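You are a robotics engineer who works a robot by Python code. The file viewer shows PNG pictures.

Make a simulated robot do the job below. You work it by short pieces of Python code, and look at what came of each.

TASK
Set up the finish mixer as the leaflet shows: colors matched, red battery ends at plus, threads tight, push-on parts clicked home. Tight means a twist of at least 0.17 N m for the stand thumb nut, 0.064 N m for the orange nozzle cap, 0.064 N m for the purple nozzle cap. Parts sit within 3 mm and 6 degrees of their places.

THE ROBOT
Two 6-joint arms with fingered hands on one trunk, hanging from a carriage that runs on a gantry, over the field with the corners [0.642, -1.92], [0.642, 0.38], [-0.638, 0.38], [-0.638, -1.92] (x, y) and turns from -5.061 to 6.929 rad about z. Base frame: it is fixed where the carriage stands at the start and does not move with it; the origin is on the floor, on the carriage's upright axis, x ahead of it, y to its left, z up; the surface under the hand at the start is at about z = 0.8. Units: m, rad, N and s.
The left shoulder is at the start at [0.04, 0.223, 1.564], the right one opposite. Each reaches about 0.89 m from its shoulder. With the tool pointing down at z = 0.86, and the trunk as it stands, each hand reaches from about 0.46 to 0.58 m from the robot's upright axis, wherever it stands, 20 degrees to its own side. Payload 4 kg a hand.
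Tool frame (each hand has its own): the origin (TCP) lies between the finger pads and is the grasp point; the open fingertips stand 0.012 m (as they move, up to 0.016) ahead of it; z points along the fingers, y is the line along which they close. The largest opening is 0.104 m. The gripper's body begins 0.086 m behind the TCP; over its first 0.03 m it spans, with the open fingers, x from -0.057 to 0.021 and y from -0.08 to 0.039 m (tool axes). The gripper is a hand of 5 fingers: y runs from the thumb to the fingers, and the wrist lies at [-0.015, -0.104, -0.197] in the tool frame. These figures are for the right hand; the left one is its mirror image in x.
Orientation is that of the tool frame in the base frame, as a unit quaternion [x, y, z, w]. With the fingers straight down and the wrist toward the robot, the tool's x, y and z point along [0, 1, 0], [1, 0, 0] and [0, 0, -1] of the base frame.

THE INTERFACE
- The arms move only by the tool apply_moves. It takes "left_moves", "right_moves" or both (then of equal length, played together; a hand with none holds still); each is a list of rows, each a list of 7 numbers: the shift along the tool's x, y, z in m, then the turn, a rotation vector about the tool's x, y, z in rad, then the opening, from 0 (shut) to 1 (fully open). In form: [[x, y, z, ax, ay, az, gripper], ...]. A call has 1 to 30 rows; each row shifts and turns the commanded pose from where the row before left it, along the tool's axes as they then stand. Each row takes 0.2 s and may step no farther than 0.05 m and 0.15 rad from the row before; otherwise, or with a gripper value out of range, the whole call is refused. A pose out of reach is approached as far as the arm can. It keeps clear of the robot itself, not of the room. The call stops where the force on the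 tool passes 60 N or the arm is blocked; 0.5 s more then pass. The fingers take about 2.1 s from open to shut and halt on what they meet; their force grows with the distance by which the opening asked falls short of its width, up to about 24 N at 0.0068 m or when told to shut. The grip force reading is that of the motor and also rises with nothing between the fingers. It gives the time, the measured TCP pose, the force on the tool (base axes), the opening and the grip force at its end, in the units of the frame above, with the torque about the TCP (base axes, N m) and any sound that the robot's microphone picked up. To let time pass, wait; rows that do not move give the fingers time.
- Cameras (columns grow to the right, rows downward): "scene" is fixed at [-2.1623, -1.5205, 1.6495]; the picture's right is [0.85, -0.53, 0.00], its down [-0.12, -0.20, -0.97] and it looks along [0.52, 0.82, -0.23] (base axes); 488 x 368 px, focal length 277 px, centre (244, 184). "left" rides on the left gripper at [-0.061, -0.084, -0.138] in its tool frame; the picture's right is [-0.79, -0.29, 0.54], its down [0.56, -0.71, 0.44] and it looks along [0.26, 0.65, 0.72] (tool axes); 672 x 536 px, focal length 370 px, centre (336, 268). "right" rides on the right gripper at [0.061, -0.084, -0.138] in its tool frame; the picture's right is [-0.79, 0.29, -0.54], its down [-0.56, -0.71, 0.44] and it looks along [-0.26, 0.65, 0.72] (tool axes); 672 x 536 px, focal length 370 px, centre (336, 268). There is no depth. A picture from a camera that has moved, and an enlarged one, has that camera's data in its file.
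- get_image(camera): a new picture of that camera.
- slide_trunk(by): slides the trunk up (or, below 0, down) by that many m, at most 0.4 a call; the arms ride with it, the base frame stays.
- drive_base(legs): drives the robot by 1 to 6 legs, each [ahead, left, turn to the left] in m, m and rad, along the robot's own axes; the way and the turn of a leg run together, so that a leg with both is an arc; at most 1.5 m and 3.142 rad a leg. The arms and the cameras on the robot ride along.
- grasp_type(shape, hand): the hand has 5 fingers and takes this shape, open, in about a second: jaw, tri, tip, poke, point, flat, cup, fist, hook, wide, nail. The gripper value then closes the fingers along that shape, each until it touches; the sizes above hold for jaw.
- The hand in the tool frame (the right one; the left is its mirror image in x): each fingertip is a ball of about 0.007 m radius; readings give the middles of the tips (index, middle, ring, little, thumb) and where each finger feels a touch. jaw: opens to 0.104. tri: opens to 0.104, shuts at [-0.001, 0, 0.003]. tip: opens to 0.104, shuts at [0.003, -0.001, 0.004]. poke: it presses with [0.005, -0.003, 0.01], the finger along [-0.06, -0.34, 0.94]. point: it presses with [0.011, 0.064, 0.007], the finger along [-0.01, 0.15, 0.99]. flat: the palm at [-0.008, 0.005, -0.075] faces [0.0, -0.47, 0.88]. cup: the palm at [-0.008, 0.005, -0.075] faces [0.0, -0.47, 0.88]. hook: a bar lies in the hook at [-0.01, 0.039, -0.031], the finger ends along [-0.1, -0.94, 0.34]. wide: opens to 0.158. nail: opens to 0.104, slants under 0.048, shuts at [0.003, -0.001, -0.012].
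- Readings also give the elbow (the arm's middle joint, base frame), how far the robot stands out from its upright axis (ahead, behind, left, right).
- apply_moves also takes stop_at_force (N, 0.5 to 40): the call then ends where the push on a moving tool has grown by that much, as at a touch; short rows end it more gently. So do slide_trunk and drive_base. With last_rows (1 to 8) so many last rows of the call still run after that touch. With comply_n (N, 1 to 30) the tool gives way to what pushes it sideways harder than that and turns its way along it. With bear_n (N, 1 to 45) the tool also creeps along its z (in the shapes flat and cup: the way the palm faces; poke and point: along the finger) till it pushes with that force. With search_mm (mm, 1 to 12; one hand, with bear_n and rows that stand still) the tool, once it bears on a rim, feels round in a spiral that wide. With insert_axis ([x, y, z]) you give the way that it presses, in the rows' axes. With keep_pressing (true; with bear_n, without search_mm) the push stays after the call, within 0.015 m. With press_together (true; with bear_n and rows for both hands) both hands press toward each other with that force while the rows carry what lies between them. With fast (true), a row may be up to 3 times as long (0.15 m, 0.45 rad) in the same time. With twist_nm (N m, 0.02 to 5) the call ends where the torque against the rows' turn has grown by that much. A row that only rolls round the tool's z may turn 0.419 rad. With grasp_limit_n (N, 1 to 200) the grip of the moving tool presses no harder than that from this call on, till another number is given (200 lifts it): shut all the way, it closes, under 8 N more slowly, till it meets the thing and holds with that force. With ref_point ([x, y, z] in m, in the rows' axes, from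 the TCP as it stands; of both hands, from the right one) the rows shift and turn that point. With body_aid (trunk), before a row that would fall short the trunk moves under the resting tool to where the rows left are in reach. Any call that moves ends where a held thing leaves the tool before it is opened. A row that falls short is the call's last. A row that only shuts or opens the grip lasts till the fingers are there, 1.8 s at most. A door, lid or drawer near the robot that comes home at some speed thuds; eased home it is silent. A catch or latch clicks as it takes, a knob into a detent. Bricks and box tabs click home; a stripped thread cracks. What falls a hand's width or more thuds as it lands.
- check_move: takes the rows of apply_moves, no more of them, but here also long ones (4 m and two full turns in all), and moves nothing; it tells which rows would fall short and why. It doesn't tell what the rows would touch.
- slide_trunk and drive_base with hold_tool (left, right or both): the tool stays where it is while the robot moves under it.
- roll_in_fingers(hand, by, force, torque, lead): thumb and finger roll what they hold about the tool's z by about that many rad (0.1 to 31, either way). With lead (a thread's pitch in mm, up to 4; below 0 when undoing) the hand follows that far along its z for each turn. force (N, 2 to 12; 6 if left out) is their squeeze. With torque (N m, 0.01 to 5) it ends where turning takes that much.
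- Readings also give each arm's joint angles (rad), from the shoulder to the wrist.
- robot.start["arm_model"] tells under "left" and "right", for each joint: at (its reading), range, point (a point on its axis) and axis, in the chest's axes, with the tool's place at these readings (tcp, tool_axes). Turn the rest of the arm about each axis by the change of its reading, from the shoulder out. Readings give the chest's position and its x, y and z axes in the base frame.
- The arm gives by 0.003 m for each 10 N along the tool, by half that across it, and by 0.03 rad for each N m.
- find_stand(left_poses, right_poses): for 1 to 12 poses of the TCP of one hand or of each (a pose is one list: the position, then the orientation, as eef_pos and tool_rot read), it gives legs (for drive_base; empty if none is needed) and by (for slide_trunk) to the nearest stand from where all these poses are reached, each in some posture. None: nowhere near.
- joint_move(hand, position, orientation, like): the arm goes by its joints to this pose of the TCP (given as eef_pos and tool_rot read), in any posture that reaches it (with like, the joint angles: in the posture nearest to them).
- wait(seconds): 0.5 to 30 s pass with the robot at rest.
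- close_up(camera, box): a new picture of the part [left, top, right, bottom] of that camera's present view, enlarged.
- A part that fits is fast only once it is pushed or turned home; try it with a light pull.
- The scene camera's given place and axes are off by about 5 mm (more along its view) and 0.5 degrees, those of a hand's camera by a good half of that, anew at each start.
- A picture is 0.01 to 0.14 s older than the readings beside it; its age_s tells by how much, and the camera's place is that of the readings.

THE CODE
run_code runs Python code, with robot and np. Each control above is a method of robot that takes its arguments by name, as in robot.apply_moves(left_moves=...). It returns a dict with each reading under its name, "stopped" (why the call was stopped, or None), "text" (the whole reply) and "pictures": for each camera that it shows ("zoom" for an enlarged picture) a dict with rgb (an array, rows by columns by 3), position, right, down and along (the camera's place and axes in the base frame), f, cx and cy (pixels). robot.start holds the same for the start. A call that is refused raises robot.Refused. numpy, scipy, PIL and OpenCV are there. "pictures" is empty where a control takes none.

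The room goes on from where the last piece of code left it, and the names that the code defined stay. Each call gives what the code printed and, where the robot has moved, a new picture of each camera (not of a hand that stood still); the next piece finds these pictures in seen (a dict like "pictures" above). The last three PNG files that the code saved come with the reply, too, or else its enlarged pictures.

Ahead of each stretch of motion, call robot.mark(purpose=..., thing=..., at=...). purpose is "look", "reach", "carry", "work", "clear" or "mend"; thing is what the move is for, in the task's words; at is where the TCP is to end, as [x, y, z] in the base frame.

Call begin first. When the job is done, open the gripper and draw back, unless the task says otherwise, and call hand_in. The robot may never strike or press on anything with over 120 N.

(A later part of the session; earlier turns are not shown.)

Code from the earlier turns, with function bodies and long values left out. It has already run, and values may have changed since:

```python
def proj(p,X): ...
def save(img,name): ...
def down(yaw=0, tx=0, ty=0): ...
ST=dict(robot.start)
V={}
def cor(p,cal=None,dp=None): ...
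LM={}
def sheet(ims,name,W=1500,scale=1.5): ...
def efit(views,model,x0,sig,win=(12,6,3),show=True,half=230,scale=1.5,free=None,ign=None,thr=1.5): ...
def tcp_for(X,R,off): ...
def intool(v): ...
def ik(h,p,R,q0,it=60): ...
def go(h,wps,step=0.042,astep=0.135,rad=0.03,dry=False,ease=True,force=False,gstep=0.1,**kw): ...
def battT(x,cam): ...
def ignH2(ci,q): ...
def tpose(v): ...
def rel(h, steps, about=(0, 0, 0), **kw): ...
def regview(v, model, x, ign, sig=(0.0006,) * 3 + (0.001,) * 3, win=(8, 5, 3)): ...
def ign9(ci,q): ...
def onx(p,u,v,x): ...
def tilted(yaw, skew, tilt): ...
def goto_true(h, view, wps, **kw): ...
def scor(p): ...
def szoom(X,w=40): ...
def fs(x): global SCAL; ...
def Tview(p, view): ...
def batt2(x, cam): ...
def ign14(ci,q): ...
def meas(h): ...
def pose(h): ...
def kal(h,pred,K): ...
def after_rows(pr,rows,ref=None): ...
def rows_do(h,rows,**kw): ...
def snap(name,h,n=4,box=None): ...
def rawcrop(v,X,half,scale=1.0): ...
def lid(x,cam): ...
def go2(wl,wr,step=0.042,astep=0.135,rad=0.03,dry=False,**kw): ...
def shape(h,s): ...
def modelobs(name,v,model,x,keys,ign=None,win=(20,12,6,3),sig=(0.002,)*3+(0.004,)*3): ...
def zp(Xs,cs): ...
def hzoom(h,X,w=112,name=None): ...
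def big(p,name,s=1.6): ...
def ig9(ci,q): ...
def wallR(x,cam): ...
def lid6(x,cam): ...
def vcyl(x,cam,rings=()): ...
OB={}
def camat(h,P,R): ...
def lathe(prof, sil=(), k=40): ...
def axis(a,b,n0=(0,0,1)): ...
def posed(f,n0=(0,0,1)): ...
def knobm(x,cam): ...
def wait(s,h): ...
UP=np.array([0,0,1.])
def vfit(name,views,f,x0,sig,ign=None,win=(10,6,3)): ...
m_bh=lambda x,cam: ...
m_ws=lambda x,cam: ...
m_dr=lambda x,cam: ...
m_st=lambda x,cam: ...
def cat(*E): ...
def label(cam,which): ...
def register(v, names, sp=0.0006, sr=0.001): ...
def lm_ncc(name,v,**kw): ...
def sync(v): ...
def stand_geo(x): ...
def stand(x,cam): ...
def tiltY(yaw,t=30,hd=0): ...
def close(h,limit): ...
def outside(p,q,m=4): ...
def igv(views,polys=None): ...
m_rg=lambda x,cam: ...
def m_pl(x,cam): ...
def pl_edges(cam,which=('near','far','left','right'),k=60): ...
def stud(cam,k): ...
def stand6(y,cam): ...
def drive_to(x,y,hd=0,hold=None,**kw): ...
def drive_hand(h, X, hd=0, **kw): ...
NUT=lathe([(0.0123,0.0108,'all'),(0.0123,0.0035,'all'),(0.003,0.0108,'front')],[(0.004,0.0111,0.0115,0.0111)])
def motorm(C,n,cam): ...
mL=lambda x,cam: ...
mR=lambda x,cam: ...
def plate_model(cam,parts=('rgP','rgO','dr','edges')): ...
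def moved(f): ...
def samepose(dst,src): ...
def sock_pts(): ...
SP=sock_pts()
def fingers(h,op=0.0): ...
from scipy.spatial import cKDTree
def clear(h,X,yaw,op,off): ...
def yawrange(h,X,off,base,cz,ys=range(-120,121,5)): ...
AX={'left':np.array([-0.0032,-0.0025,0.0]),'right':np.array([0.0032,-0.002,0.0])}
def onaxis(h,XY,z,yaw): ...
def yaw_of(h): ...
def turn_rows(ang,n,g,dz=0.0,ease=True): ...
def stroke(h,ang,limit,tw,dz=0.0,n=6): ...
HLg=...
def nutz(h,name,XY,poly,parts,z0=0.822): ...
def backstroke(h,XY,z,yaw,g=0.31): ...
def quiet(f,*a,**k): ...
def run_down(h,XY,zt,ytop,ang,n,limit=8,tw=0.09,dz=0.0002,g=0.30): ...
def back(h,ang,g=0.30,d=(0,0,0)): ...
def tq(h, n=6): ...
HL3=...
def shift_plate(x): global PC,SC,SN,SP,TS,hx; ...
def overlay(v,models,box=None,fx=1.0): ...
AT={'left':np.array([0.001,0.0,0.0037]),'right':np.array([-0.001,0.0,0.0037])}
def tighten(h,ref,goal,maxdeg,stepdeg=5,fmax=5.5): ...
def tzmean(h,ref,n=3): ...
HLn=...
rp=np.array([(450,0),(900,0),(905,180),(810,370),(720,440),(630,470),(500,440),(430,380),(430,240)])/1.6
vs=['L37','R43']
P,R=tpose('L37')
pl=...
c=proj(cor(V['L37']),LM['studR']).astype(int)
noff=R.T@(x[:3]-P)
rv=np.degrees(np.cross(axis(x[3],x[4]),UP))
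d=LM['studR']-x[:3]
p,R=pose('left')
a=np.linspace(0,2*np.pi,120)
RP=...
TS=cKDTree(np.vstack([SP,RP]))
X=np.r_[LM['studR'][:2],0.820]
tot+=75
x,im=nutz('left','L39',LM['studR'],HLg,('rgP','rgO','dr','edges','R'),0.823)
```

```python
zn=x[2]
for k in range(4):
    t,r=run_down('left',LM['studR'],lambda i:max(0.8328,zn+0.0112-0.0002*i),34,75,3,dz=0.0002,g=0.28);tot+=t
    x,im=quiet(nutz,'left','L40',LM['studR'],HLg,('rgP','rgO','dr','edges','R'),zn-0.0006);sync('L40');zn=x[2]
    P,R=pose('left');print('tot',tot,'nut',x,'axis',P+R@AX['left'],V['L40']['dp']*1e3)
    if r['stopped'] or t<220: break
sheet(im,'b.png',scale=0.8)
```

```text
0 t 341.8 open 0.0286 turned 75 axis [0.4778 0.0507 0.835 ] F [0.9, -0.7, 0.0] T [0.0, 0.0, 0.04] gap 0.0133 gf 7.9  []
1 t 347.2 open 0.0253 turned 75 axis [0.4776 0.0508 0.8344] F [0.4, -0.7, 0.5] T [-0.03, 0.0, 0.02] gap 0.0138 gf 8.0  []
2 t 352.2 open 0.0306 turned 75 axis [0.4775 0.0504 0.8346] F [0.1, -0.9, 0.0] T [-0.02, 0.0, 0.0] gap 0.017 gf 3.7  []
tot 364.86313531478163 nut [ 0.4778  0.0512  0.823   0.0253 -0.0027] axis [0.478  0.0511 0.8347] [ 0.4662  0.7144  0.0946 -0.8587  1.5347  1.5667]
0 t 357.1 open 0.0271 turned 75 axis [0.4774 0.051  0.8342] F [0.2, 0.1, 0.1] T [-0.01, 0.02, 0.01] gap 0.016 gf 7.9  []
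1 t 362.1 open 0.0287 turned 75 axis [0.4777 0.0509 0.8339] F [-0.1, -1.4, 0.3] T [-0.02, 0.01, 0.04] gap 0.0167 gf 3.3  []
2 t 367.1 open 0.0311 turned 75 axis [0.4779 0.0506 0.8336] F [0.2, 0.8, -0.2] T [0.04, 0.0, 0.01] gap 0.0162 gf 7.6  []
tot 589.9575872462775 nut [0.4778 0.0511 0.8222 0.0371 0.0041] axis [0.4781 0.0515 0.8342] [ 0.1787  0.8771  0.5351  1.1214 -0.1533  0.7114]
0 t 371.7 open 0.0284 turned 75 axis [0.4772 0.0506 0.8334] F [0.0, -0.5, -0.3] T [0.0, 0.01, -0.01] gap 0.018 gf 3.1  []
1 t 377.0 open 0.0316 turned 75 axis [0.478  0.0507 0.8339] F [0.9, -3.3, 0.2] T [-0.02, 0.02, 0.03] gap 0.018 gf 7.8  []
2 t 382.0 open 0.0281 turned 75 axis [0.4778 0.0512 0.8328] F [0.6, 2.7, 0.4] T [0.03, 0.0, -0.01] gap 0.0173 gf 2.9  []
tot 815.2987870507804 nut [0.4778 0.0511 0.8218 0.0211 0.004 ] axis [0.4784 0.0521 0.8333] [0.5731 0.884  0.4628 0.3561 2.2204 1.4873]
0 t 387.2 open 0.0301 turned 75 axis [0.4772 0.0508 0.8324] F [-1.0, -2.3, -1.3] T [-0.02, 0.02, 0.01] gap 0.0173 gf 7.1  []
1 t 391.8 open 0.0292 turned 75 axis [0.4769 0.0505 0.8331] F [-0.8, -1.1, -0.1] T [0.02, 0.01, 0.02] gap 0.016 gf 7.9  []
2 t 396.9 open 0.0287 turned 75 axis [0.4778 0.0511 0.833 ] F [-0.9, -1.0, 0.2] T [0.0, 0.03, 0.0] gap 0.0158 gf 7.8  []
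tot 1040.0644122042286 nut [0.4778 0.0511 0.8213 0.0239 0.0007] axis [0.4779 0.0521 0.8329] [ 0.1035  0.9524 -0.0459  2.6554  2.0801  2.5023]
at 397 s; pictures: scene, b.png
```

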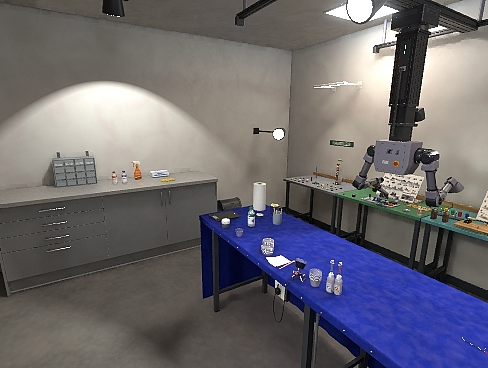

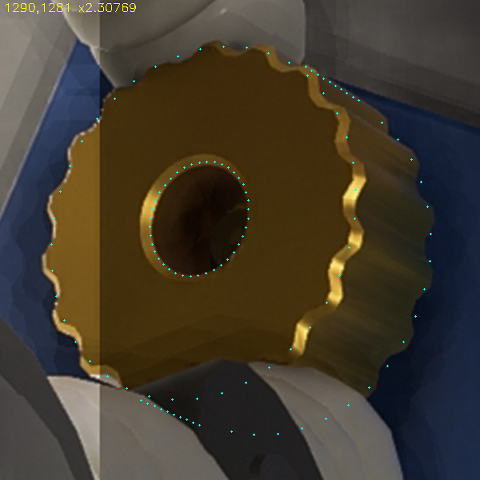

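```python
for k,n in enumerate((3,2,1,1,1)):
    t,r=run_down('left',LM['studR'],lambda i:0.8325,34,75,n,dz=0.0002,g=0.28,tw=0.06);tot+=t
    x,im=quiet(nutz,'left','L40',LM['studR'],HLg,('rgP','rgO','dr','edges','R'),zn-0.0004);sync('L40');zn=x[2]
    P,R=pose('left');print('tot',tot,'nut',x,'axis',P+R@AX['left'],V['L40']['dp']*1e3)
    if r['stopped'] or t<74*n-2 or ST['left_wrist_torque'][2]>=0.06: break
sheet(im,'b.png',scale=0.8)
```

```text
0 t 401.9 open 0.0287 turned 75 axis [0.4781 0.0512 0.8321] F [-0.6, -0.9, -0.1] T [-0.01, 0.02, 0.0] gap 0.0163 gf 6.8  []
1 t 407.0 open 0.0293 turned 75 axis [0.478  0.0511 0.8334] F [0.0, -2.3, 0.3] T [-0.02, -0.03, 0.01] gap 0.0147 gf 8.1  []
2 t 412.0 open 0.0302 turned 75 axis [0.4779 0.0508 0.8321] F [0.2, -1.5, 0.1] T [0.02, -0.02, 0.01] gap 0.0161 gf 8.4  []
tot 1265.2258875482148 nut [ 0.4779  0.0513  0.8202  0.0203 -0.021 ] axis [0.4789 0.0513 0.8327] [ 1.0102  0.5466  0.6228  1.8299 -0.4281  1.592 ]
0 t 417.2 open 0.0293 turned 75 axis [0.4777 0.0512 0.8327] F [0.0, 0.6, -0.4] T [0.01, -0.01, 0.05] gap 0.0171 gf 8.3  []
1 t 422.2 open 0.0299 turned 75 axis [0.4785 0.051  0.832 ] F [0.4, 0.2, -0.2] T [-0.01, 0.0, 0.06] gap 0.0157 gf 3.6  []
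tot 1415.203060010902 nut [0.4778 0.0511 0.8202 0.0233 0.0118] axis [0.4788 0.0515 0.8326] [0.3507 0.5234 0.5537 1.5366 0.68   1.2929]
at 422 s; pictures: scene, b.png
```

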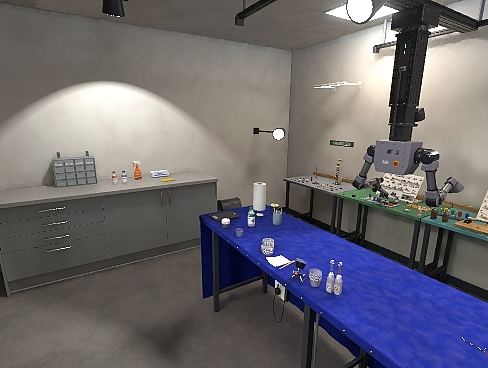

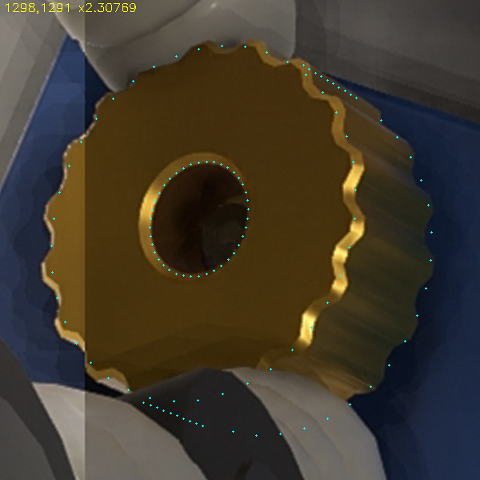

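```python
def clear_tri(X,R,op):
    P=tcp_for(X,R,AT['left']);F,r=fingers('left',op)
    pts=np.array([(0.010,0.0126+op,0.004),(0.010,0.031+op*0.8,-0.001),(0.0105,0.042+op*0.5,-0.028)]);rr=[0.0075,0.009,0.0095];M=[];m=[]
    for i in range(2):
        for t in np.linspace(0,1,8): M.append(pts[i]*(1-t)+pts[i+1]*t);m.append(rr[i]*(1-t)+rr[i+1]*t)
    F=np.vstack([F,M]);r=np.r_[r,m];return (TS.query(P+F@R.T)[0]-r).min()
for yaw in range(-45,31,5): print(yaw,[float(round(clear_tri(np.r_[LM['studR'][:2],0.828],down(yaw,-3.5),op)*1e3,1)) for op in(0,0.008)])
R=down(12,-3.5);Pn=tcp_for([*LM['studR'][:2],0.8275],R,AT['left'])
robot.mark(purpose='work',thing='stand thumb nut',at=list(Pn))
rows_do('left',[[0,0,0,0,0,0,0.30]])
p,R0=pose('left')
go('left',[(p+[0,0,0.012],down(-36),0.30),(Pn+[0,0,0.036],down(0,-3.5),0.45)],rad=0.008,step=0.02)
shape('left','tri')
go('left',[(Pn+[0,0,0.03],down(6,-3.5),0.5),(Pn+[0,0,0.015],R,0.30)],rad=0.008)
x,im=nutz('left','L41',LM['studR'],HL3,('rgP','rgO','edges','R'),0.8198);sync('L41');big(V['L41'],'a.png',0.5);print(ST['left_fingertips'])
```

```text
-45 [4.1, 2.9]
-40 [6.3, 5.9]
-35 [7.7, 8.8]
-30 [9.1, 11.3]
-25 [10.5, 13.2]
-20 [11.7, 15.1]
-15 [12.9, 16.9]
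-10 [14.2, 18.1]
-5 [14.1, 15.9]
0 [12.2, 13.6]
5 [10.3, 11.1]
10 [8.3, 8.6]
15 [6.3, 6.0]
20 [4.4, 3.5]
25 [2.5, 0.9]
30 [0.8, -1.5]
left t 423.7 pos [0.4832 0.0519 0.8323] ypr [-41.2  -0.   -0.1] F [-0.2, -0.1, 0.1] T [0.01, -0.01, 0.01] gap 0.0324 gf 0.0
  | left_mean force: [-0.04, -0.47, 0.19]
  | right_mean force: [0.06, 0.05, -0.12]
  | left joints allow a turn about the tool's z of: [1.396, -3.142]
left t 425.6 pos [0.4768 0.0504 0.867 ] ypr [ 0.  -3.3  0. ] F [0.0, 0.7, -0.8] T [0.0, 0.02, 0.01] gap 0.0461 gf 0.0
  | left joints allow a turn about the tool's z of: [2.094, -2.269]
left tri 0.0961 [[-0.0116, 0.0571, 0.0043], [0.0101, 0.0519, 0.0043], [0.0255, -0.0066, -0.0566], [0.0422, -0.0098, -0.0619], [-0.0003, -0.0588, 0.0019]]
left t 428.8 pos [0.4775 0.0502 0.8467] ypr [12.  -3.4 -0. ] F [-0.4, 0.3, -0.1] T [0.0, 0.01, -0.01] gap 0.0343 gf 0.0
  | left joints allow a turn about the tool's z of: [2.269, -2.269]
L41 dp [ 0.1094  0.7809  0.3254  2.8772 -0.3455 -0.841 ]
nut [ 0.478   0.0512  0.8201  0.0169 -0.0183]
[[-0.0074, 0.0237, 0.0042], [0.0095, 0.0234, 0.0042], [0.0255, -0.0066, -0.0566], [0.0422, -0.0098, -0.0619], [-0.0003, -0.0252, 0.0029]]
at 429 s; pictures: scene, left, a.png
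```

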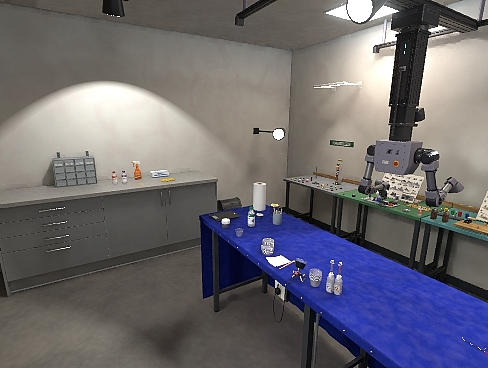

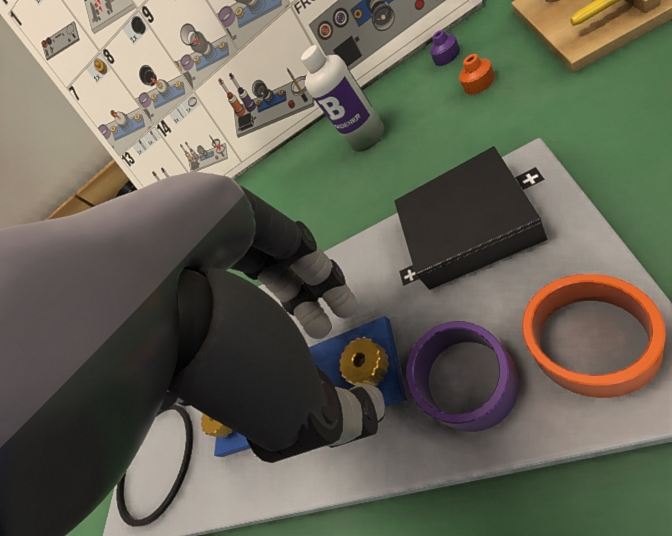

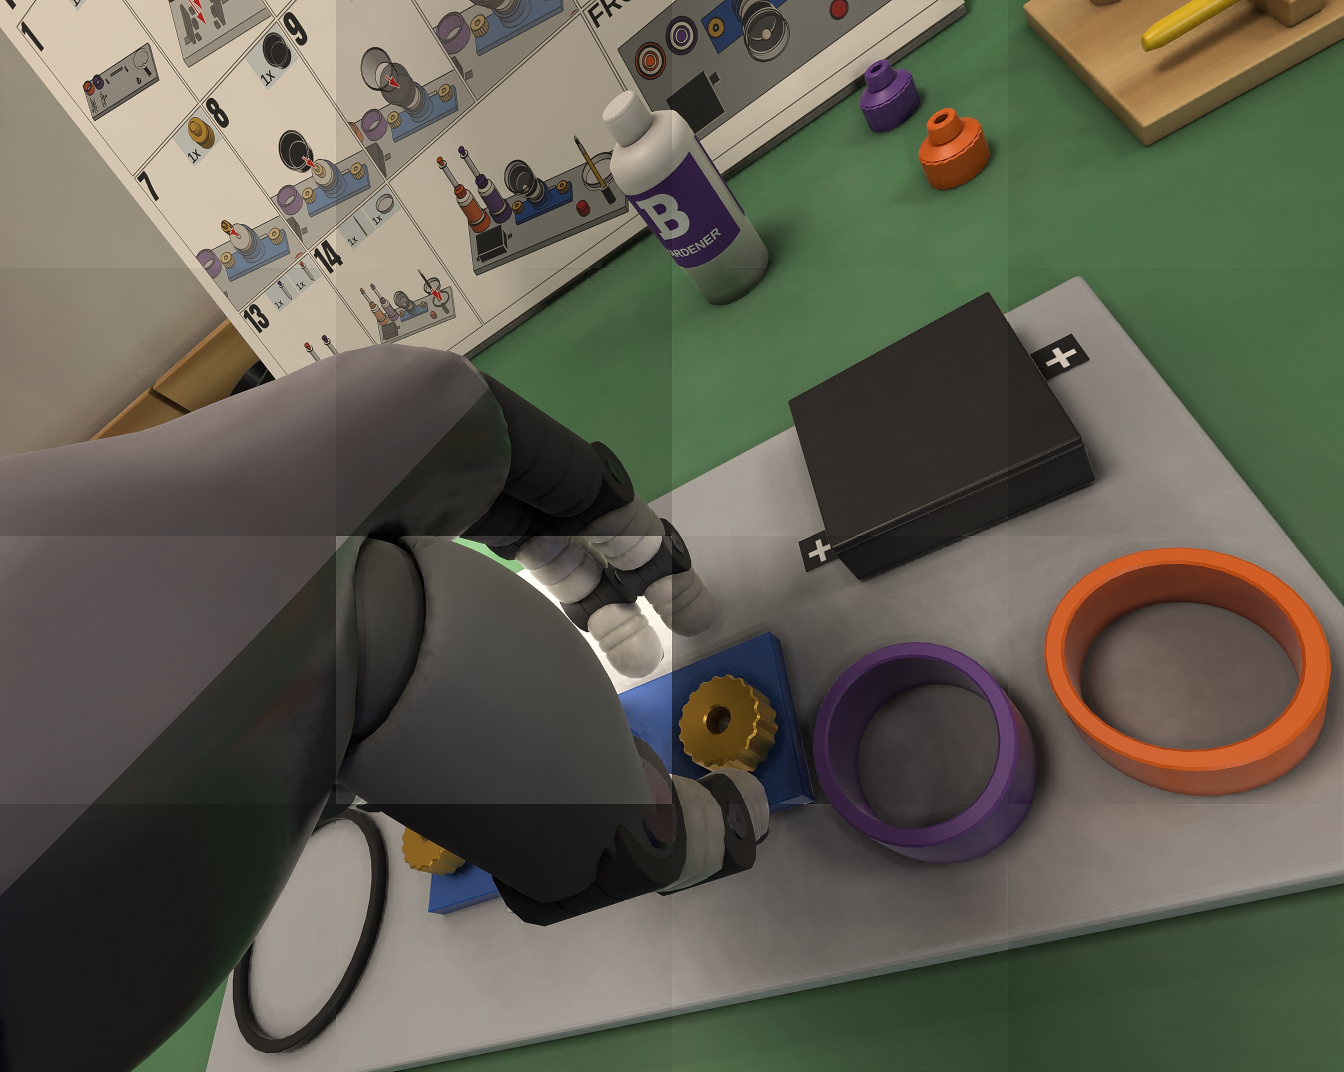

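```python
R=down(16,-3.5);Pn=tcp_for([*LM['studR'][:2],0.8275],R,AT['left'])
go('left',[(Pn+[0,0,0.011],R,0.29),(Pn+[0,0,0.004],R,0.28)],step=0.006,rad=0.003,stop_at_force=3)
go('left',[(Pn+[0,0,-0.001],R,0.28)],step=0.0012,ease=False,stop_at_force=2.5)
r=close('left',200)
hzoom('left',LM['studR'],112,'L42')
pl={'L42':[np.array([(0,0),(480,0),(470,150),(400,155),(300,160),(270,220),(215,280),(0,280)]),np.array([(0,330),(240,355),(390,335),(500,360),(540,440),(540,536),(0,536)])]}
x,im=efit([intool('L42')],lambda x,cam:NUT(np.asarray(x[:3]),pose('left')[1].T@UP,cam),[0.001,0,0.0125],[0.003,0.003,0.0005],win=(14,8,4),ign=igv(['L42'],pl));print(x);sheet(im,'b.png',scale=0.8)
ref=[float(x[0]),float(x[1]),0.004]
assert np.linalg.norm(x[:2]-[0.001,-0.0005])<0.003 and x[2]<0.0142
log=tighten('left',ref,0.22,52,stepdeg=7)
```

```text
left t 429.7 pos [0.478  0.0501 0.8347] ypr [16.1 -3.5 -0. ] F [0.6, -1.2, 0.1] T [0.01, -0.01, 0.01] gap 0.031 gf 0.2
  | left joints allow a turn about the tool's z of: [2.443, -2.269]
left t 430.9 pos [0.4784 0.0499 0.8302] ypr [16.  -3.5  0. ] F [-1.1, -0.2, 0.3] T [0.02, 0.01, 0.0] gap 0.0309 gf 0.1
  | left_touch: [-, -, -, -, [-0.0007, -0.021, 0.01]]
  | left joints allow a turn about the tool's z of: [2.443, -2.269]
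left t 432.4 pos [0.4778 0.0498 0.8309] ypr [16.  -3.1 -0.1] F [1.9, 0.5, 1.0] T [-0.08, 0.19, 0.0] gap 0.0128 gf 23.6
  | left_mean force: [0.41, 0.15, 1.57]
  | left_touch: [[-0.0051, 0.0091, 0.004], [0.0083, 0.0078, 0.0023], -, -, [-0.0031, -0.0189, 0.0092]]
  | right_mean force: [0.01, -0.02, 0.08]
  | left joints allow a turn about the tool's z of: [2.443, -2.269]
  tips [-0.0071, 0.012, 0.0043] [0.01, 0.0125, 0.0031] [0.0, -0.0168, 0.0033]
[0.0024 0.0006 0.0134]
7 Tz 0.092 F [ 0.6 -1.9  2.1] gf 24.1 [-0.0071, 0.012, 0.0043] [0.0099, 0.0107, 0.0032] [-0.0008, -0.0178, 0.0026]  []
14 Tz 0.175 F [ 1.8 -0.9  1.7] gf 23.7 [-0.0071, 0.012, 0.0043] [0.0099, 0.0107, 0.0032] [-0.0019, -0.0163, 0.0031]  []
20 Tz 0.238 F [ 2.3 -2.7  3.8] gf 24.3 [-0.0071, 0.012, 0.0043] [0.01, 0.0107, 0.0037] [-0.0035, -0.0173, 0.0028]  []
at 435 s; pictures: scene, left, b.png
```

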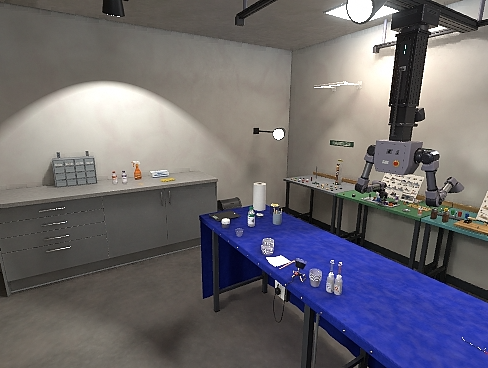

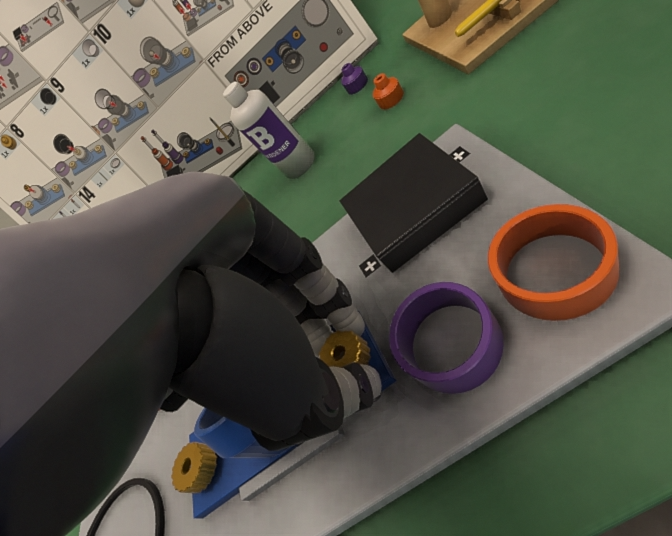

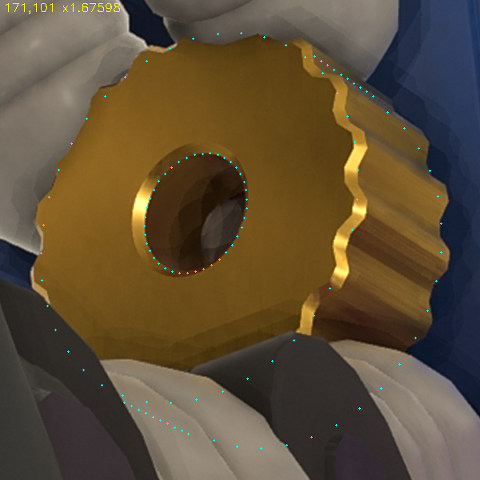

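```python
print(ST['left_touch'],ST['left_wrist_torque'],ST['left_ft_force'])
hzoom('left',LM['studR'],112,'L43');hzoom('right',LM['studR'],56,'R44');sheet([V['L42']['rgb'],V['L43']['rgb'],V['R44']['rgb']],'a.png',scale=1)
```

```text
[[-0.0047, 0.0092, 0.0047], [0.0081, 0.0074, 0.0039], None, None, [0.0017, -0.0179, 0.0108]] [-0.09, 0.17, 0.23] [2.3, -2.7, 3.8]
at 435 s; pictures: a.png
```

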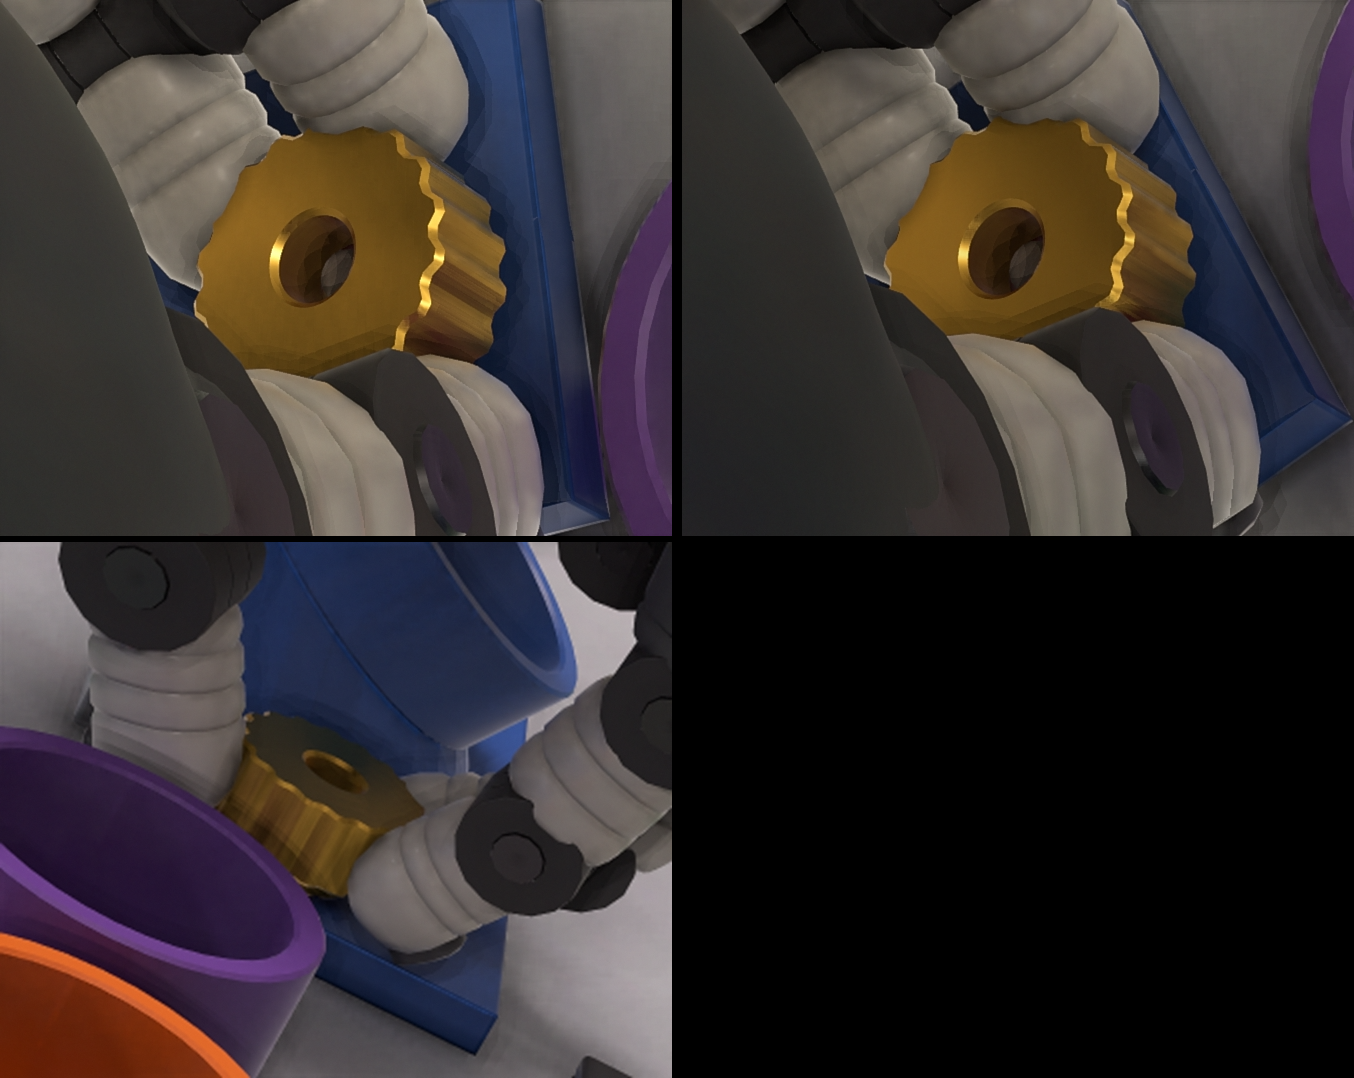

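```python
rows_do('left',[[0,0,0,0,0,0,0.27]])
p,R=pose('left');X=p+R@ref;R1=down(14,-2.5)
go('left',[(tcp_for(X+[0,0,0.0019],R1,ref),R1,0.27)])
r=close('left',200)
hzoom('left',LM['studR'],112,'L42')
x,im=efit([intool('L42')],lambda x,cam:NUT(np.asarray(x[:3]),pose('left')[1].T@UP,cam),[0.001,0,0.0125],[0.003,0.003,0.0005],win=(14,8,4),ign=igv(['L42'],pl));print(x);sheet(im,'b.png',scale=0.8)
ref=[float(x[0]),float(x[1]),0.004]
assert ST['left_touch'][4][2]<0.006
log=tighten('left',ref,0.22,50,stepdeg=7);print(ST['left_touch'],ST['left_wrist_torque'])
```

```text
left t 437.4 pos [0.4763 0.0494 0.8306] ypr [-4.2 -3.2 -0.3] F [-1.2, -0.2, 0.3] T [-0.02, 0.03, 0.02] gap 0.0313 gf 0.0
  | left_mean force: [0.97, -0.3, 0.23]
  | right_mean force: [-0.21, -0.25, -0.09]
  | left joints allow a turn about the tool's z of: [2.094, -2.618]
left t 438.7 pos [0.4767 0.05   0.8326] ypr [13.6 -2.8  0.1] F [0.3, 0.1, -0.8] T [-0.01, -0.02, -0.02] gap 0.0313 gf 0.0
  | left joints allow a turn about the tool's z of: [2.443, -2.269]
left t 440.6 pos [0.4766 0.0505 0.8327] ypr [13.4 -2.9  0.2] F [-0.9, 1.1, 0.3] T [-0.02, 0.03, 0.01] gap 0.0158 gf 17.0
  | left_mean force: [0.1, 0.26, 0.06]
  | left_touch: [[-0.0062, 0.0099, 0.0032], [0.0059, 0.0075, 0.0028], -, -, [0.0003, -0.0114, 0.0021]]
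  | right_mean force: [0.13, 0.11, 0.12]
  | left joints allow a turn about the tool's z of: [2.443, -2.269]
  tips [-0.0072, 0.0145, 0.0026] [0.0096, 0.0114, 0.003] [0.0014, -0.0158, 0.0025]
[-0.0007 -0.0006  0.0124]
7 Tz 0.002 F [-1.5  2.7 -0.2] gf 23.8 [-0.0072, 0.0145, 0.0026] [0.0095, 0.0102, 0.0038] [-0.0012, -0.0155, 0.0019]  []
14 Tz 0.022 F [-0.1  4.1  0.2] gf 23.8 [-0.0069, 0.0154, 0.0035] [0.0095, 0.0102, 0.0038] [-0.0009, -0.014, 0.0017]  []
21 Tz -0.018 F [-0.4  4.1 -0.5] gf 24.0 [-0.0065, 0.0142, 0.0041] [0.0095, 0.0102, 0.0038] [-0.0009, -0.014, 0.0017]  []
28 Tz 0.004 F [-0.2  6.9  0.3] gf 23.7 [-0.0065, 0.0142, 0.0041] [0.0095, 0.0102, 0.0038] [0.001, -0.0146, 0.0017]  []
[[-0.0059, 0.0102, 0.0032], [0.0069, 0.0068, 0.0035], None, None, [-0.0005, -0.011, 0.0023]] [0.0, 0.06, 0.0]
at 444 s; pictures: scene, left, b.png
```

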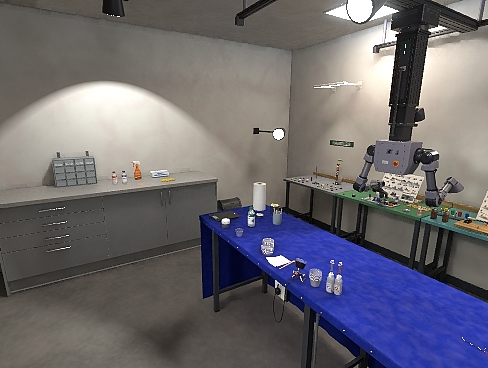

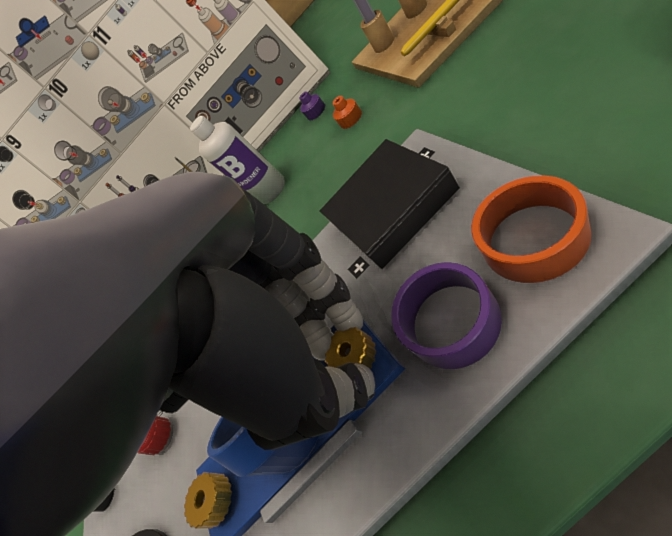

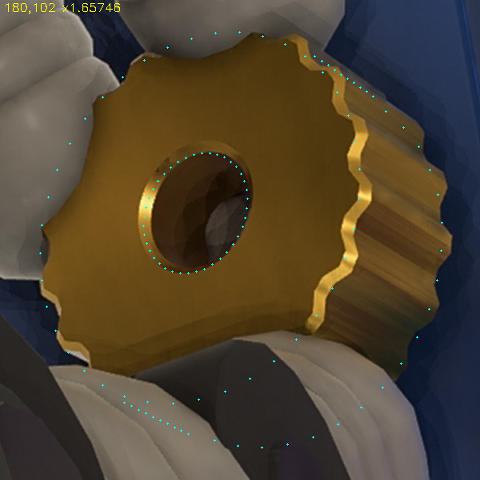

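```python
def tighten(h,ref,goal,ymin,stepdeg=7,fmax=7,k=0.00016):
    y0=yaw_of(h);log=[]
    while yaw_of(h)-stepdeg>ymin-2:
        R=pose(h)[1];F=np.array(ST[h+'_ft_force']);F[2]=0;sh=R.T@F*k if np.linalg.norm(F)>1.5 else np.zeros(3)
        st=stepdeg if (not log or log[-1]<goal*0.6) else stepdeg*0.6
        rv=R.T@np.array([0,0,-np.radians(st)/2])
        r=quiet(rows_do,h,[[*map(float,sh/2),*map(float,rv),0.0]]*2,ref_point=ref)
        p,R=pose(h);F=np.array(ST[h+'_ft_force']);T=np.array(ST[h+'_wrist_torque']);Tz=(T-np.cross(R@np.array(ref),F))[2];tp=ST[h+'_fingertips'];log.append(Tz)
        print('yaw %.0f Tz %.3f'%(yaw_of(h),Tz),'T',T,'F',F,'gf',ST[h+'_grip_force'],'touch',ST.get(h+'_touch'),r['stopped'] or '',[l for l in r['text'].split('\n') if 'heard' in l])
        if r['stopped'] or np.linalg.norm(F[:2])>fmax or Tz>=goal: break
    return log
ref=[0.0008,-0.0006,0.004]
log=tighten('left',ref,0.22,-40,stepdeg=8.5)
```

```text
yaw -24 Tz 0.041 T [0.05 0.03 0.04] F [ 0.7  4.1 -0.2] gf 20.5 touch [[-0.0063, 0.0099, 0.0031], [0.0058, 0.0062, 0.0042], None, None, [-0.0016, -0.0105, 0.002]]  []
yaw -32 Tz -0.010 T [ 0.   -0.02 -0.01] F [0.7 3.2 0.1] gf 23.5 touch [[-0.0062, 0.0097, 0.0032], [0.0072, 0.0068, 0.003], None, None, [-0.0002, -0.0095, 0.0025]]  []
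yaw -40 Tz -0.010 T [ 0.03  0.01 -0.01] F [0.7 1.1 1.2] gf 19.9 touch [[-0.0069, 0.0116, 0.0032], [0.0056, 0.0072, 0.0041], None, None, [-0.0002, -0.0105, 0.0016]]  []
at 446 s; pictures: scene, left
```

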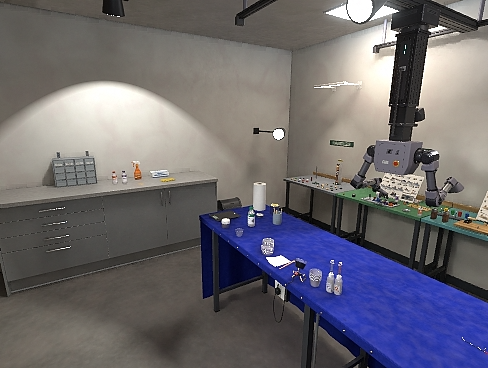

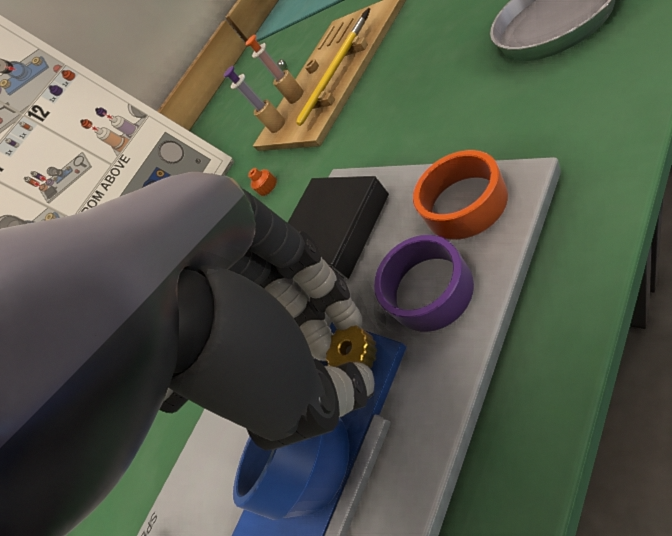

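```python
def tri_stroke(h,XY,z,ytop,ybot,tw=0.1,g=0.26,limit=200):
    quiet(rows_do,h,[[0,0,0,0,0,0,g]])
    R1=down(ytop,-2.8);p,R=pose(h)
    quiet(go,h,[(tcp_for([XY[0],XY[1],z],R1,ref),R1,g)],astep=0.147)
    rv=R1.T@np.array([0,0,-np.radians(ytop-ybot)/8])
    r=rows_do(h,[[0,0,0,0,0,0,0.0]]+[[0,0,0,*map(float,rv),0.0]]*8,ref_point=ref,twist_nm=tw,grasp_limit_n=limit);return r
x,im=nutz('left','L44',LM['studR'],HLg,('rgP','rgO','dr','edges','R'),0.8198);sync('L44')
P,R=pose('left');print(P+R@ref)
r=tri_stroke('left',LM['studR'],0.8285,16,-40)
```

```text
L44 dp [0.6181 0.5019 0.883  0.7629 1.1896 0.6438]
nut [ 0.4778  0.0511  0.8195  0.0498 -0.0123]
[0.4789 0.0539 0.8285]
left t 453.0 pos [0.4777 0.0498 0.8327] ypr [-40.1  -2.6   0. ] F [-0.3, 0.3, -0.4] T [0.0, -0.01, 0.08] gap 0.0145 gf 16.4
  | left_touch: [[-0.0053, 0.0085, 0.0032], [0.0067, 0.0082, 0.0027], -, -, [-0.0004, -0.0116, 0.0028]]
  | left joints allow a turn about the tool's z of: [1.396, -3.142]
at 453 s; pictures: scene, 1697_zoom.png, 1698_zoom.png, 1699_zoom.png
```

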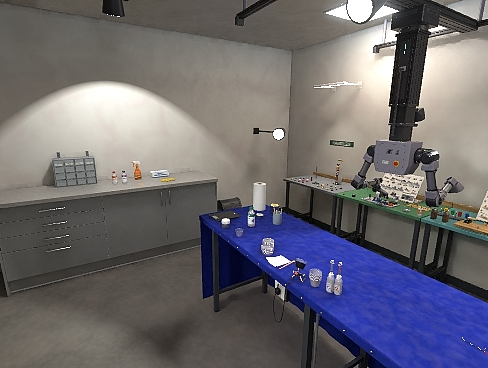

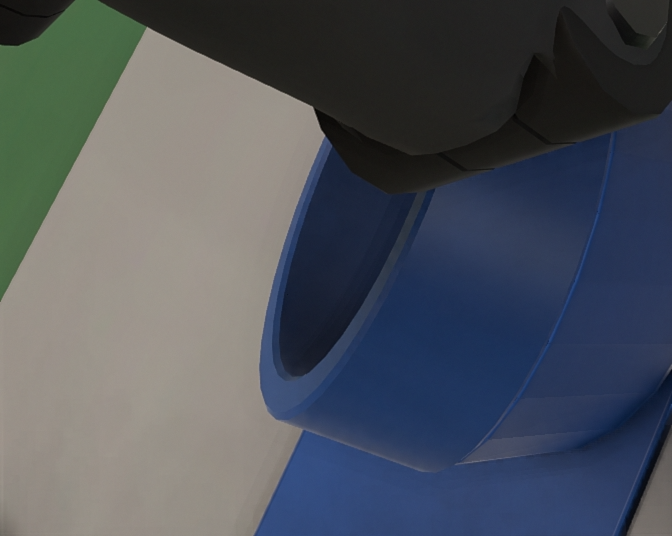

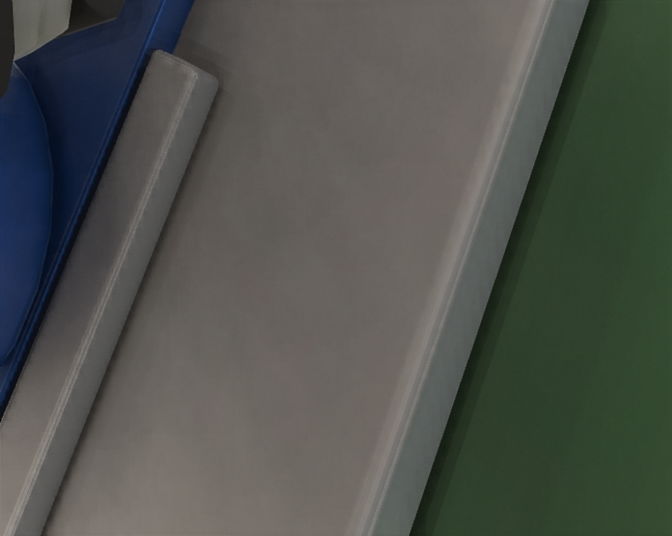

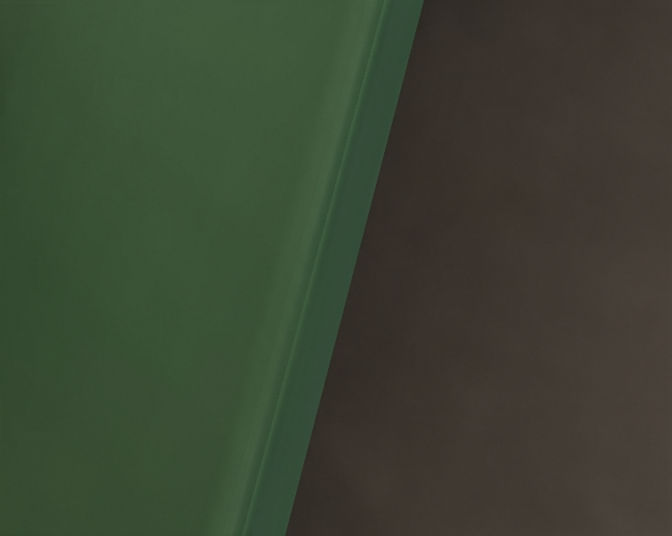

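```python
quiet(rows_do,'left',[[0,0,0,0,0,0,0.26]])
R1=down(16,-2.8)
go('left',[(tcp_for([*LM['studR'][:2],0.8285],R1,ref),R1,0.26)],astep=0.147)
close('left',200)
log=tighten('left',ref,0.22,-40,stepdeg=8.5)
hzoom('left',LM['studR'],112,'L45');save(V['L45']['rgb'],'a.png')
```

```text
left t 456.5 pos [0.4779 0.0505 0.832 ] ypr [15.9 -2.8 -0. ] F [0.2, 0.2, -0.7] T [-0.01, -0.01, -0.03] gap 0.0289 gf 0.1
  | left joints allow a turn about the tool's z of: [2.443, -2.269]
left t 458.2 pos [0.4775 0.0506 0.8319] ypr [15.8 -2.8  0. ] F [-0.1, -0.6, 0.0] T [-0.05, 0.05, 0.01] gap 0.0142 gf 16.9
  | left_mean force: [-0.1, -0.03, 0.21]
  | left_touch: [[-0.0052, 0.0095, 0.0036], [0.0079, 0.0088, 0.0035], -, -, [-0.0027, -0.0165, 0.0092]]
  | right_mean force: [0.13, -0.04, -0.22]
  | left joints allow a turn about the tool's z of: [2.443, -2.269]
  tips [-0.007, 0.014, 0.004] [0.0098, 0.0112, 0.003] [0.0001, -0.0165, 0.0035]
yaw 7 Tz 0.111 T [-0.01  0.05  0.11] F [-1.7  3.4 -0.2] gf 23.6 touch [[-0.0056, 0.0103, 0.0036], [0.0065, 0.0076, 0.0027], None, None, [-0.001, -0.0116, 0.0055]]  []
yaw -1 Tz 0.061 T [-0.04  0.03  0.06] F [-0.2  3.5  0.9] gf 23.6 touch [[-0.0062, 0.0107, 0.0039], [0.0075, 0.0082, 0.0031], None, None, [-0.0015, -0.0107, 0.0049]]  []
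yaw -10 Tz 0.141 T [0.02 0.01 0.14] F [-0.8  4.8 -0.5] gf 23.9 touch [[-0.0047, 0.011, 0.0034], [0.0059, 0.0082, 0.004], None, None, [-0.0005, -0.0093, 0.0033]]  []
yaw -15 Tz 0.099 T [0.  0.  0.1] F [-1.4  2.8  0.2] gf 23.9 touch [[-0.0052, 0.0112, 0.004], [0.0065, 0.0077, 0.0033], None, None, [-0.0011, -0.0106, 0.0031]]  []
yaw -23 Tz 0.160 T [0.   0.01 0.16] F [-0.1  0.6 -0.3] gf 23.5 touch [[-0.005, 0.0122, 0.0034], [0.0064, 0.0084, 0.0035], None, None, [-0.0016, -0.0095, 0.0034]]  []
yaw -28 Tz 0.122 T [-0.01 -0.03  0.12] F [ 2.   1.8 -0.1] gf 23.6 touch [[-0.005, 0.0119, 0.004], [0.0064, 0.009, 0.0036], None, None, [-0.0004, -0.0096, 0.0022]]  []
yaw -36 Tz 0.200 T [ 0.   -0.02  0.2 ] F [ 0.3  2.6 -0.7] gf 24.2 touch [[-0.0047, 0.013, 0.0045], [0.0063, 0.0086, 0.0037], None, None, [0.0002, -0.0085, 0.0025]]  []
at 464 s; pictures: scene, left, a.png
```

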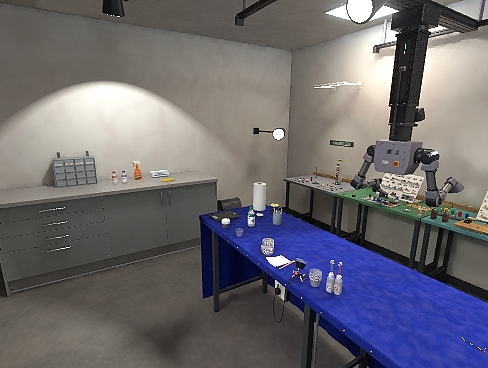

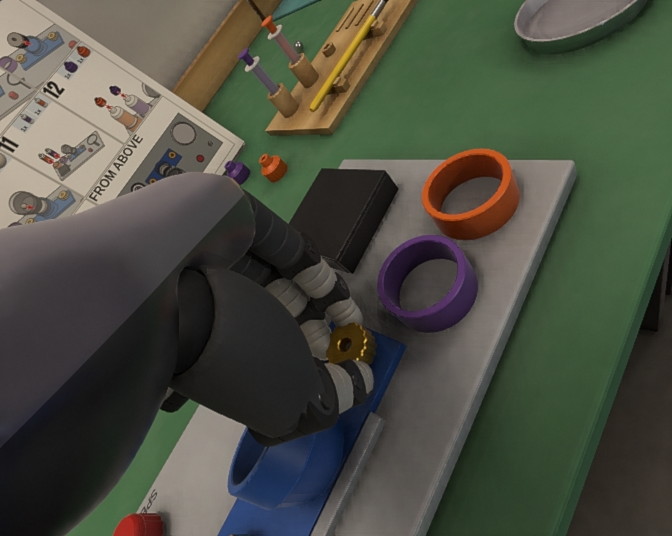

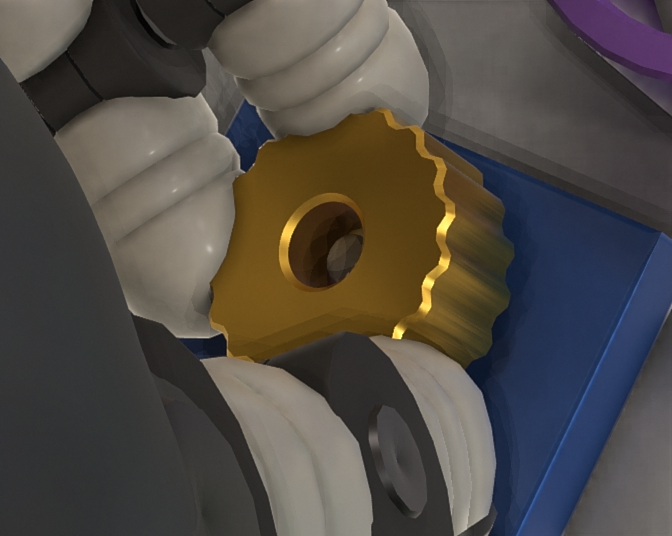

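```python
quiet(rows_do,'left',[[0,0,0,0,0,0,0.26]])
R1=down(12,-2.8)
go('left',[(tcp_for([*LM['studR'][:2],0.8289],R1,ref),R1,0.26)],astep=0.147)
close('left',200)
log=tighten('left',ref,0.23,-40,stepdeg=9)
tzmean('left',ref,2)
```

```text
left t 467.7 pos [0.4789 0.0501 0.8329] ypr [12.1 -2.8 -0.1] F [0.0, 0.2, -0.5] T [0.01, -0.03, 0.01] gap 0.0294 gf 0.1
  | left joints allow a turn about the tool's z of: [2.443, -2.269]
left t 469.4 pos [0.4784 0.0485 0.8322] ypr [12.2 -2.7 -0.2] F [-1.0, -2.1, -0.1] T [-0.02, 0.02, 0.01] gap 0.0112 gf 24.1
  | left_mean force: [-0.48, -1.18, 0.26]
  | left_touch: [[-0.0041, 0.0076, 0.0043], [0.0087, 0.0089, 0.0032], -, -, [0.0008, -0.0123, 0.0028]]
  | right_mean force: [-0.07, -0.14, -0.02]
  | left joints allow a turn about the tool's z of: [2.443, -2.269]
  tips [-0.0063, 0.0106, 0.004] [0.0101, 0.0122, 0.0029] [0.0003, -0.0164, 0.0029]
yaw 3 Tz 0.098 T [-0.04  0.04  0.1 ] F [-1.7 -1.4  0.5] gf 24.6 touch [[-0.0034, 0.0076, 0.0045], [0.0075, 0.0081, 0.0031], None, None, [0.0, -0.0115, 0.0023]]  []
yaw -6 Tz 0.158 T [0.   0.06 0.16] F [-1.5 -1.1  0.5] gf 24.6 touch [[-0.0041, 0.0084, 0.0034], [0.0089, 0.0073, 0.0038], None, None, [-0.0009, -0.0116, 0.0027]]  []
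yaw -11 Tz 0.157 T [0.01 0.   0.16] F [-2.7 -2.1 -0.5] gf 24.1 touch [[-0.0046, 0.0098, 0.0045], [0.0078, 0.0086, 0.0031], None, None, [-0.0001, -0.0107, 0.0026]]  []
yaw -17 Tz 0.179 T [-0.02  0.02  0.18] F [-0.7  0.4 -0.1] gf 24.2 touch [[-0.0052, 0.009, 0.0042], [0.008, 0.0083, 0.003], None, None, [-0.0001, -0.0107, 0.003]]  []
yaw -22 Tz 0.188 T [-0.03  0.02  0.19] F [-2.3 -1.6  0.6] gf 24.5 touch [[-0.0046, 0.0091, 0.0036], [0.0069, 0.0081, 0.0029], None, None, [0.0002, -0.0109, 0.0032]]  []
yaw -27 Tz 0.241 T [ 0.   -0.01  0.24] F [ 0.7  0.8 -0.6] gf 24.0 touch [[-0.005, 0.0081, 0.0039], [0.0073, 0.0085, 0.0036], None, None, [0.0003, -0.0117, 0.0028]]  []
[0.191 0.22 ] 0.20572547020327603 [ 0.55  1.83 -0.17] [[-0.0059, 0.0094, 0.0038], [0.0067, 0.0085, 0.0039], None, None, [0.0003, -0.0109, 0.0028]]
at 475 s; pictures: scene, left
```

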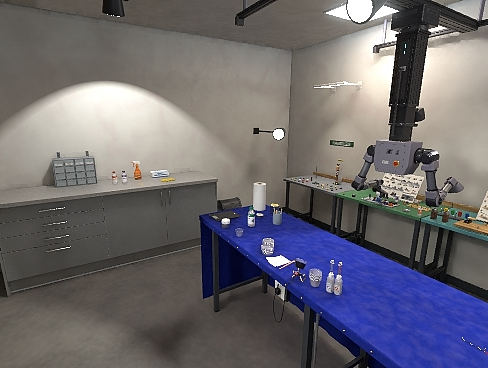

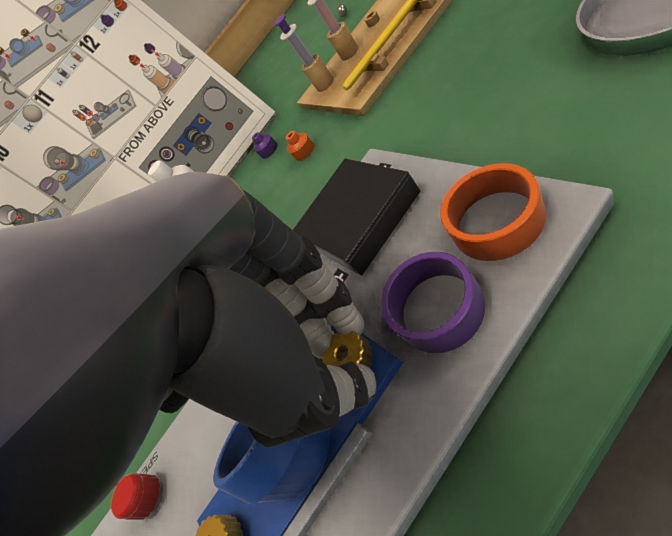

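```python
log=tighten('left',ref,0.30,-38,stepdeg=10)
tzmean('left',ref,2)
```

```text
yaw -37 Tz 0.261 T [-0.01  0.    0.26] F [1.6 1.2 0.5] gf 23.5 touch [[-0.0049, 0.0089, 0.0041], [0.0069, 0.0081, 0.0036], None, None, [0.0006, -0.0113, 0.0025]]  []
[0.261 0.29 ] 0.27552697584936575 [ 0.75  1.71 -0.3 ] [[-0.0049, 0.0089, 0.0039], [0.0075, 0.0087, 0.004], None, None, [0.0003, -0.0112, 0.0034]]
at 477 s; pictures: scene, left
```

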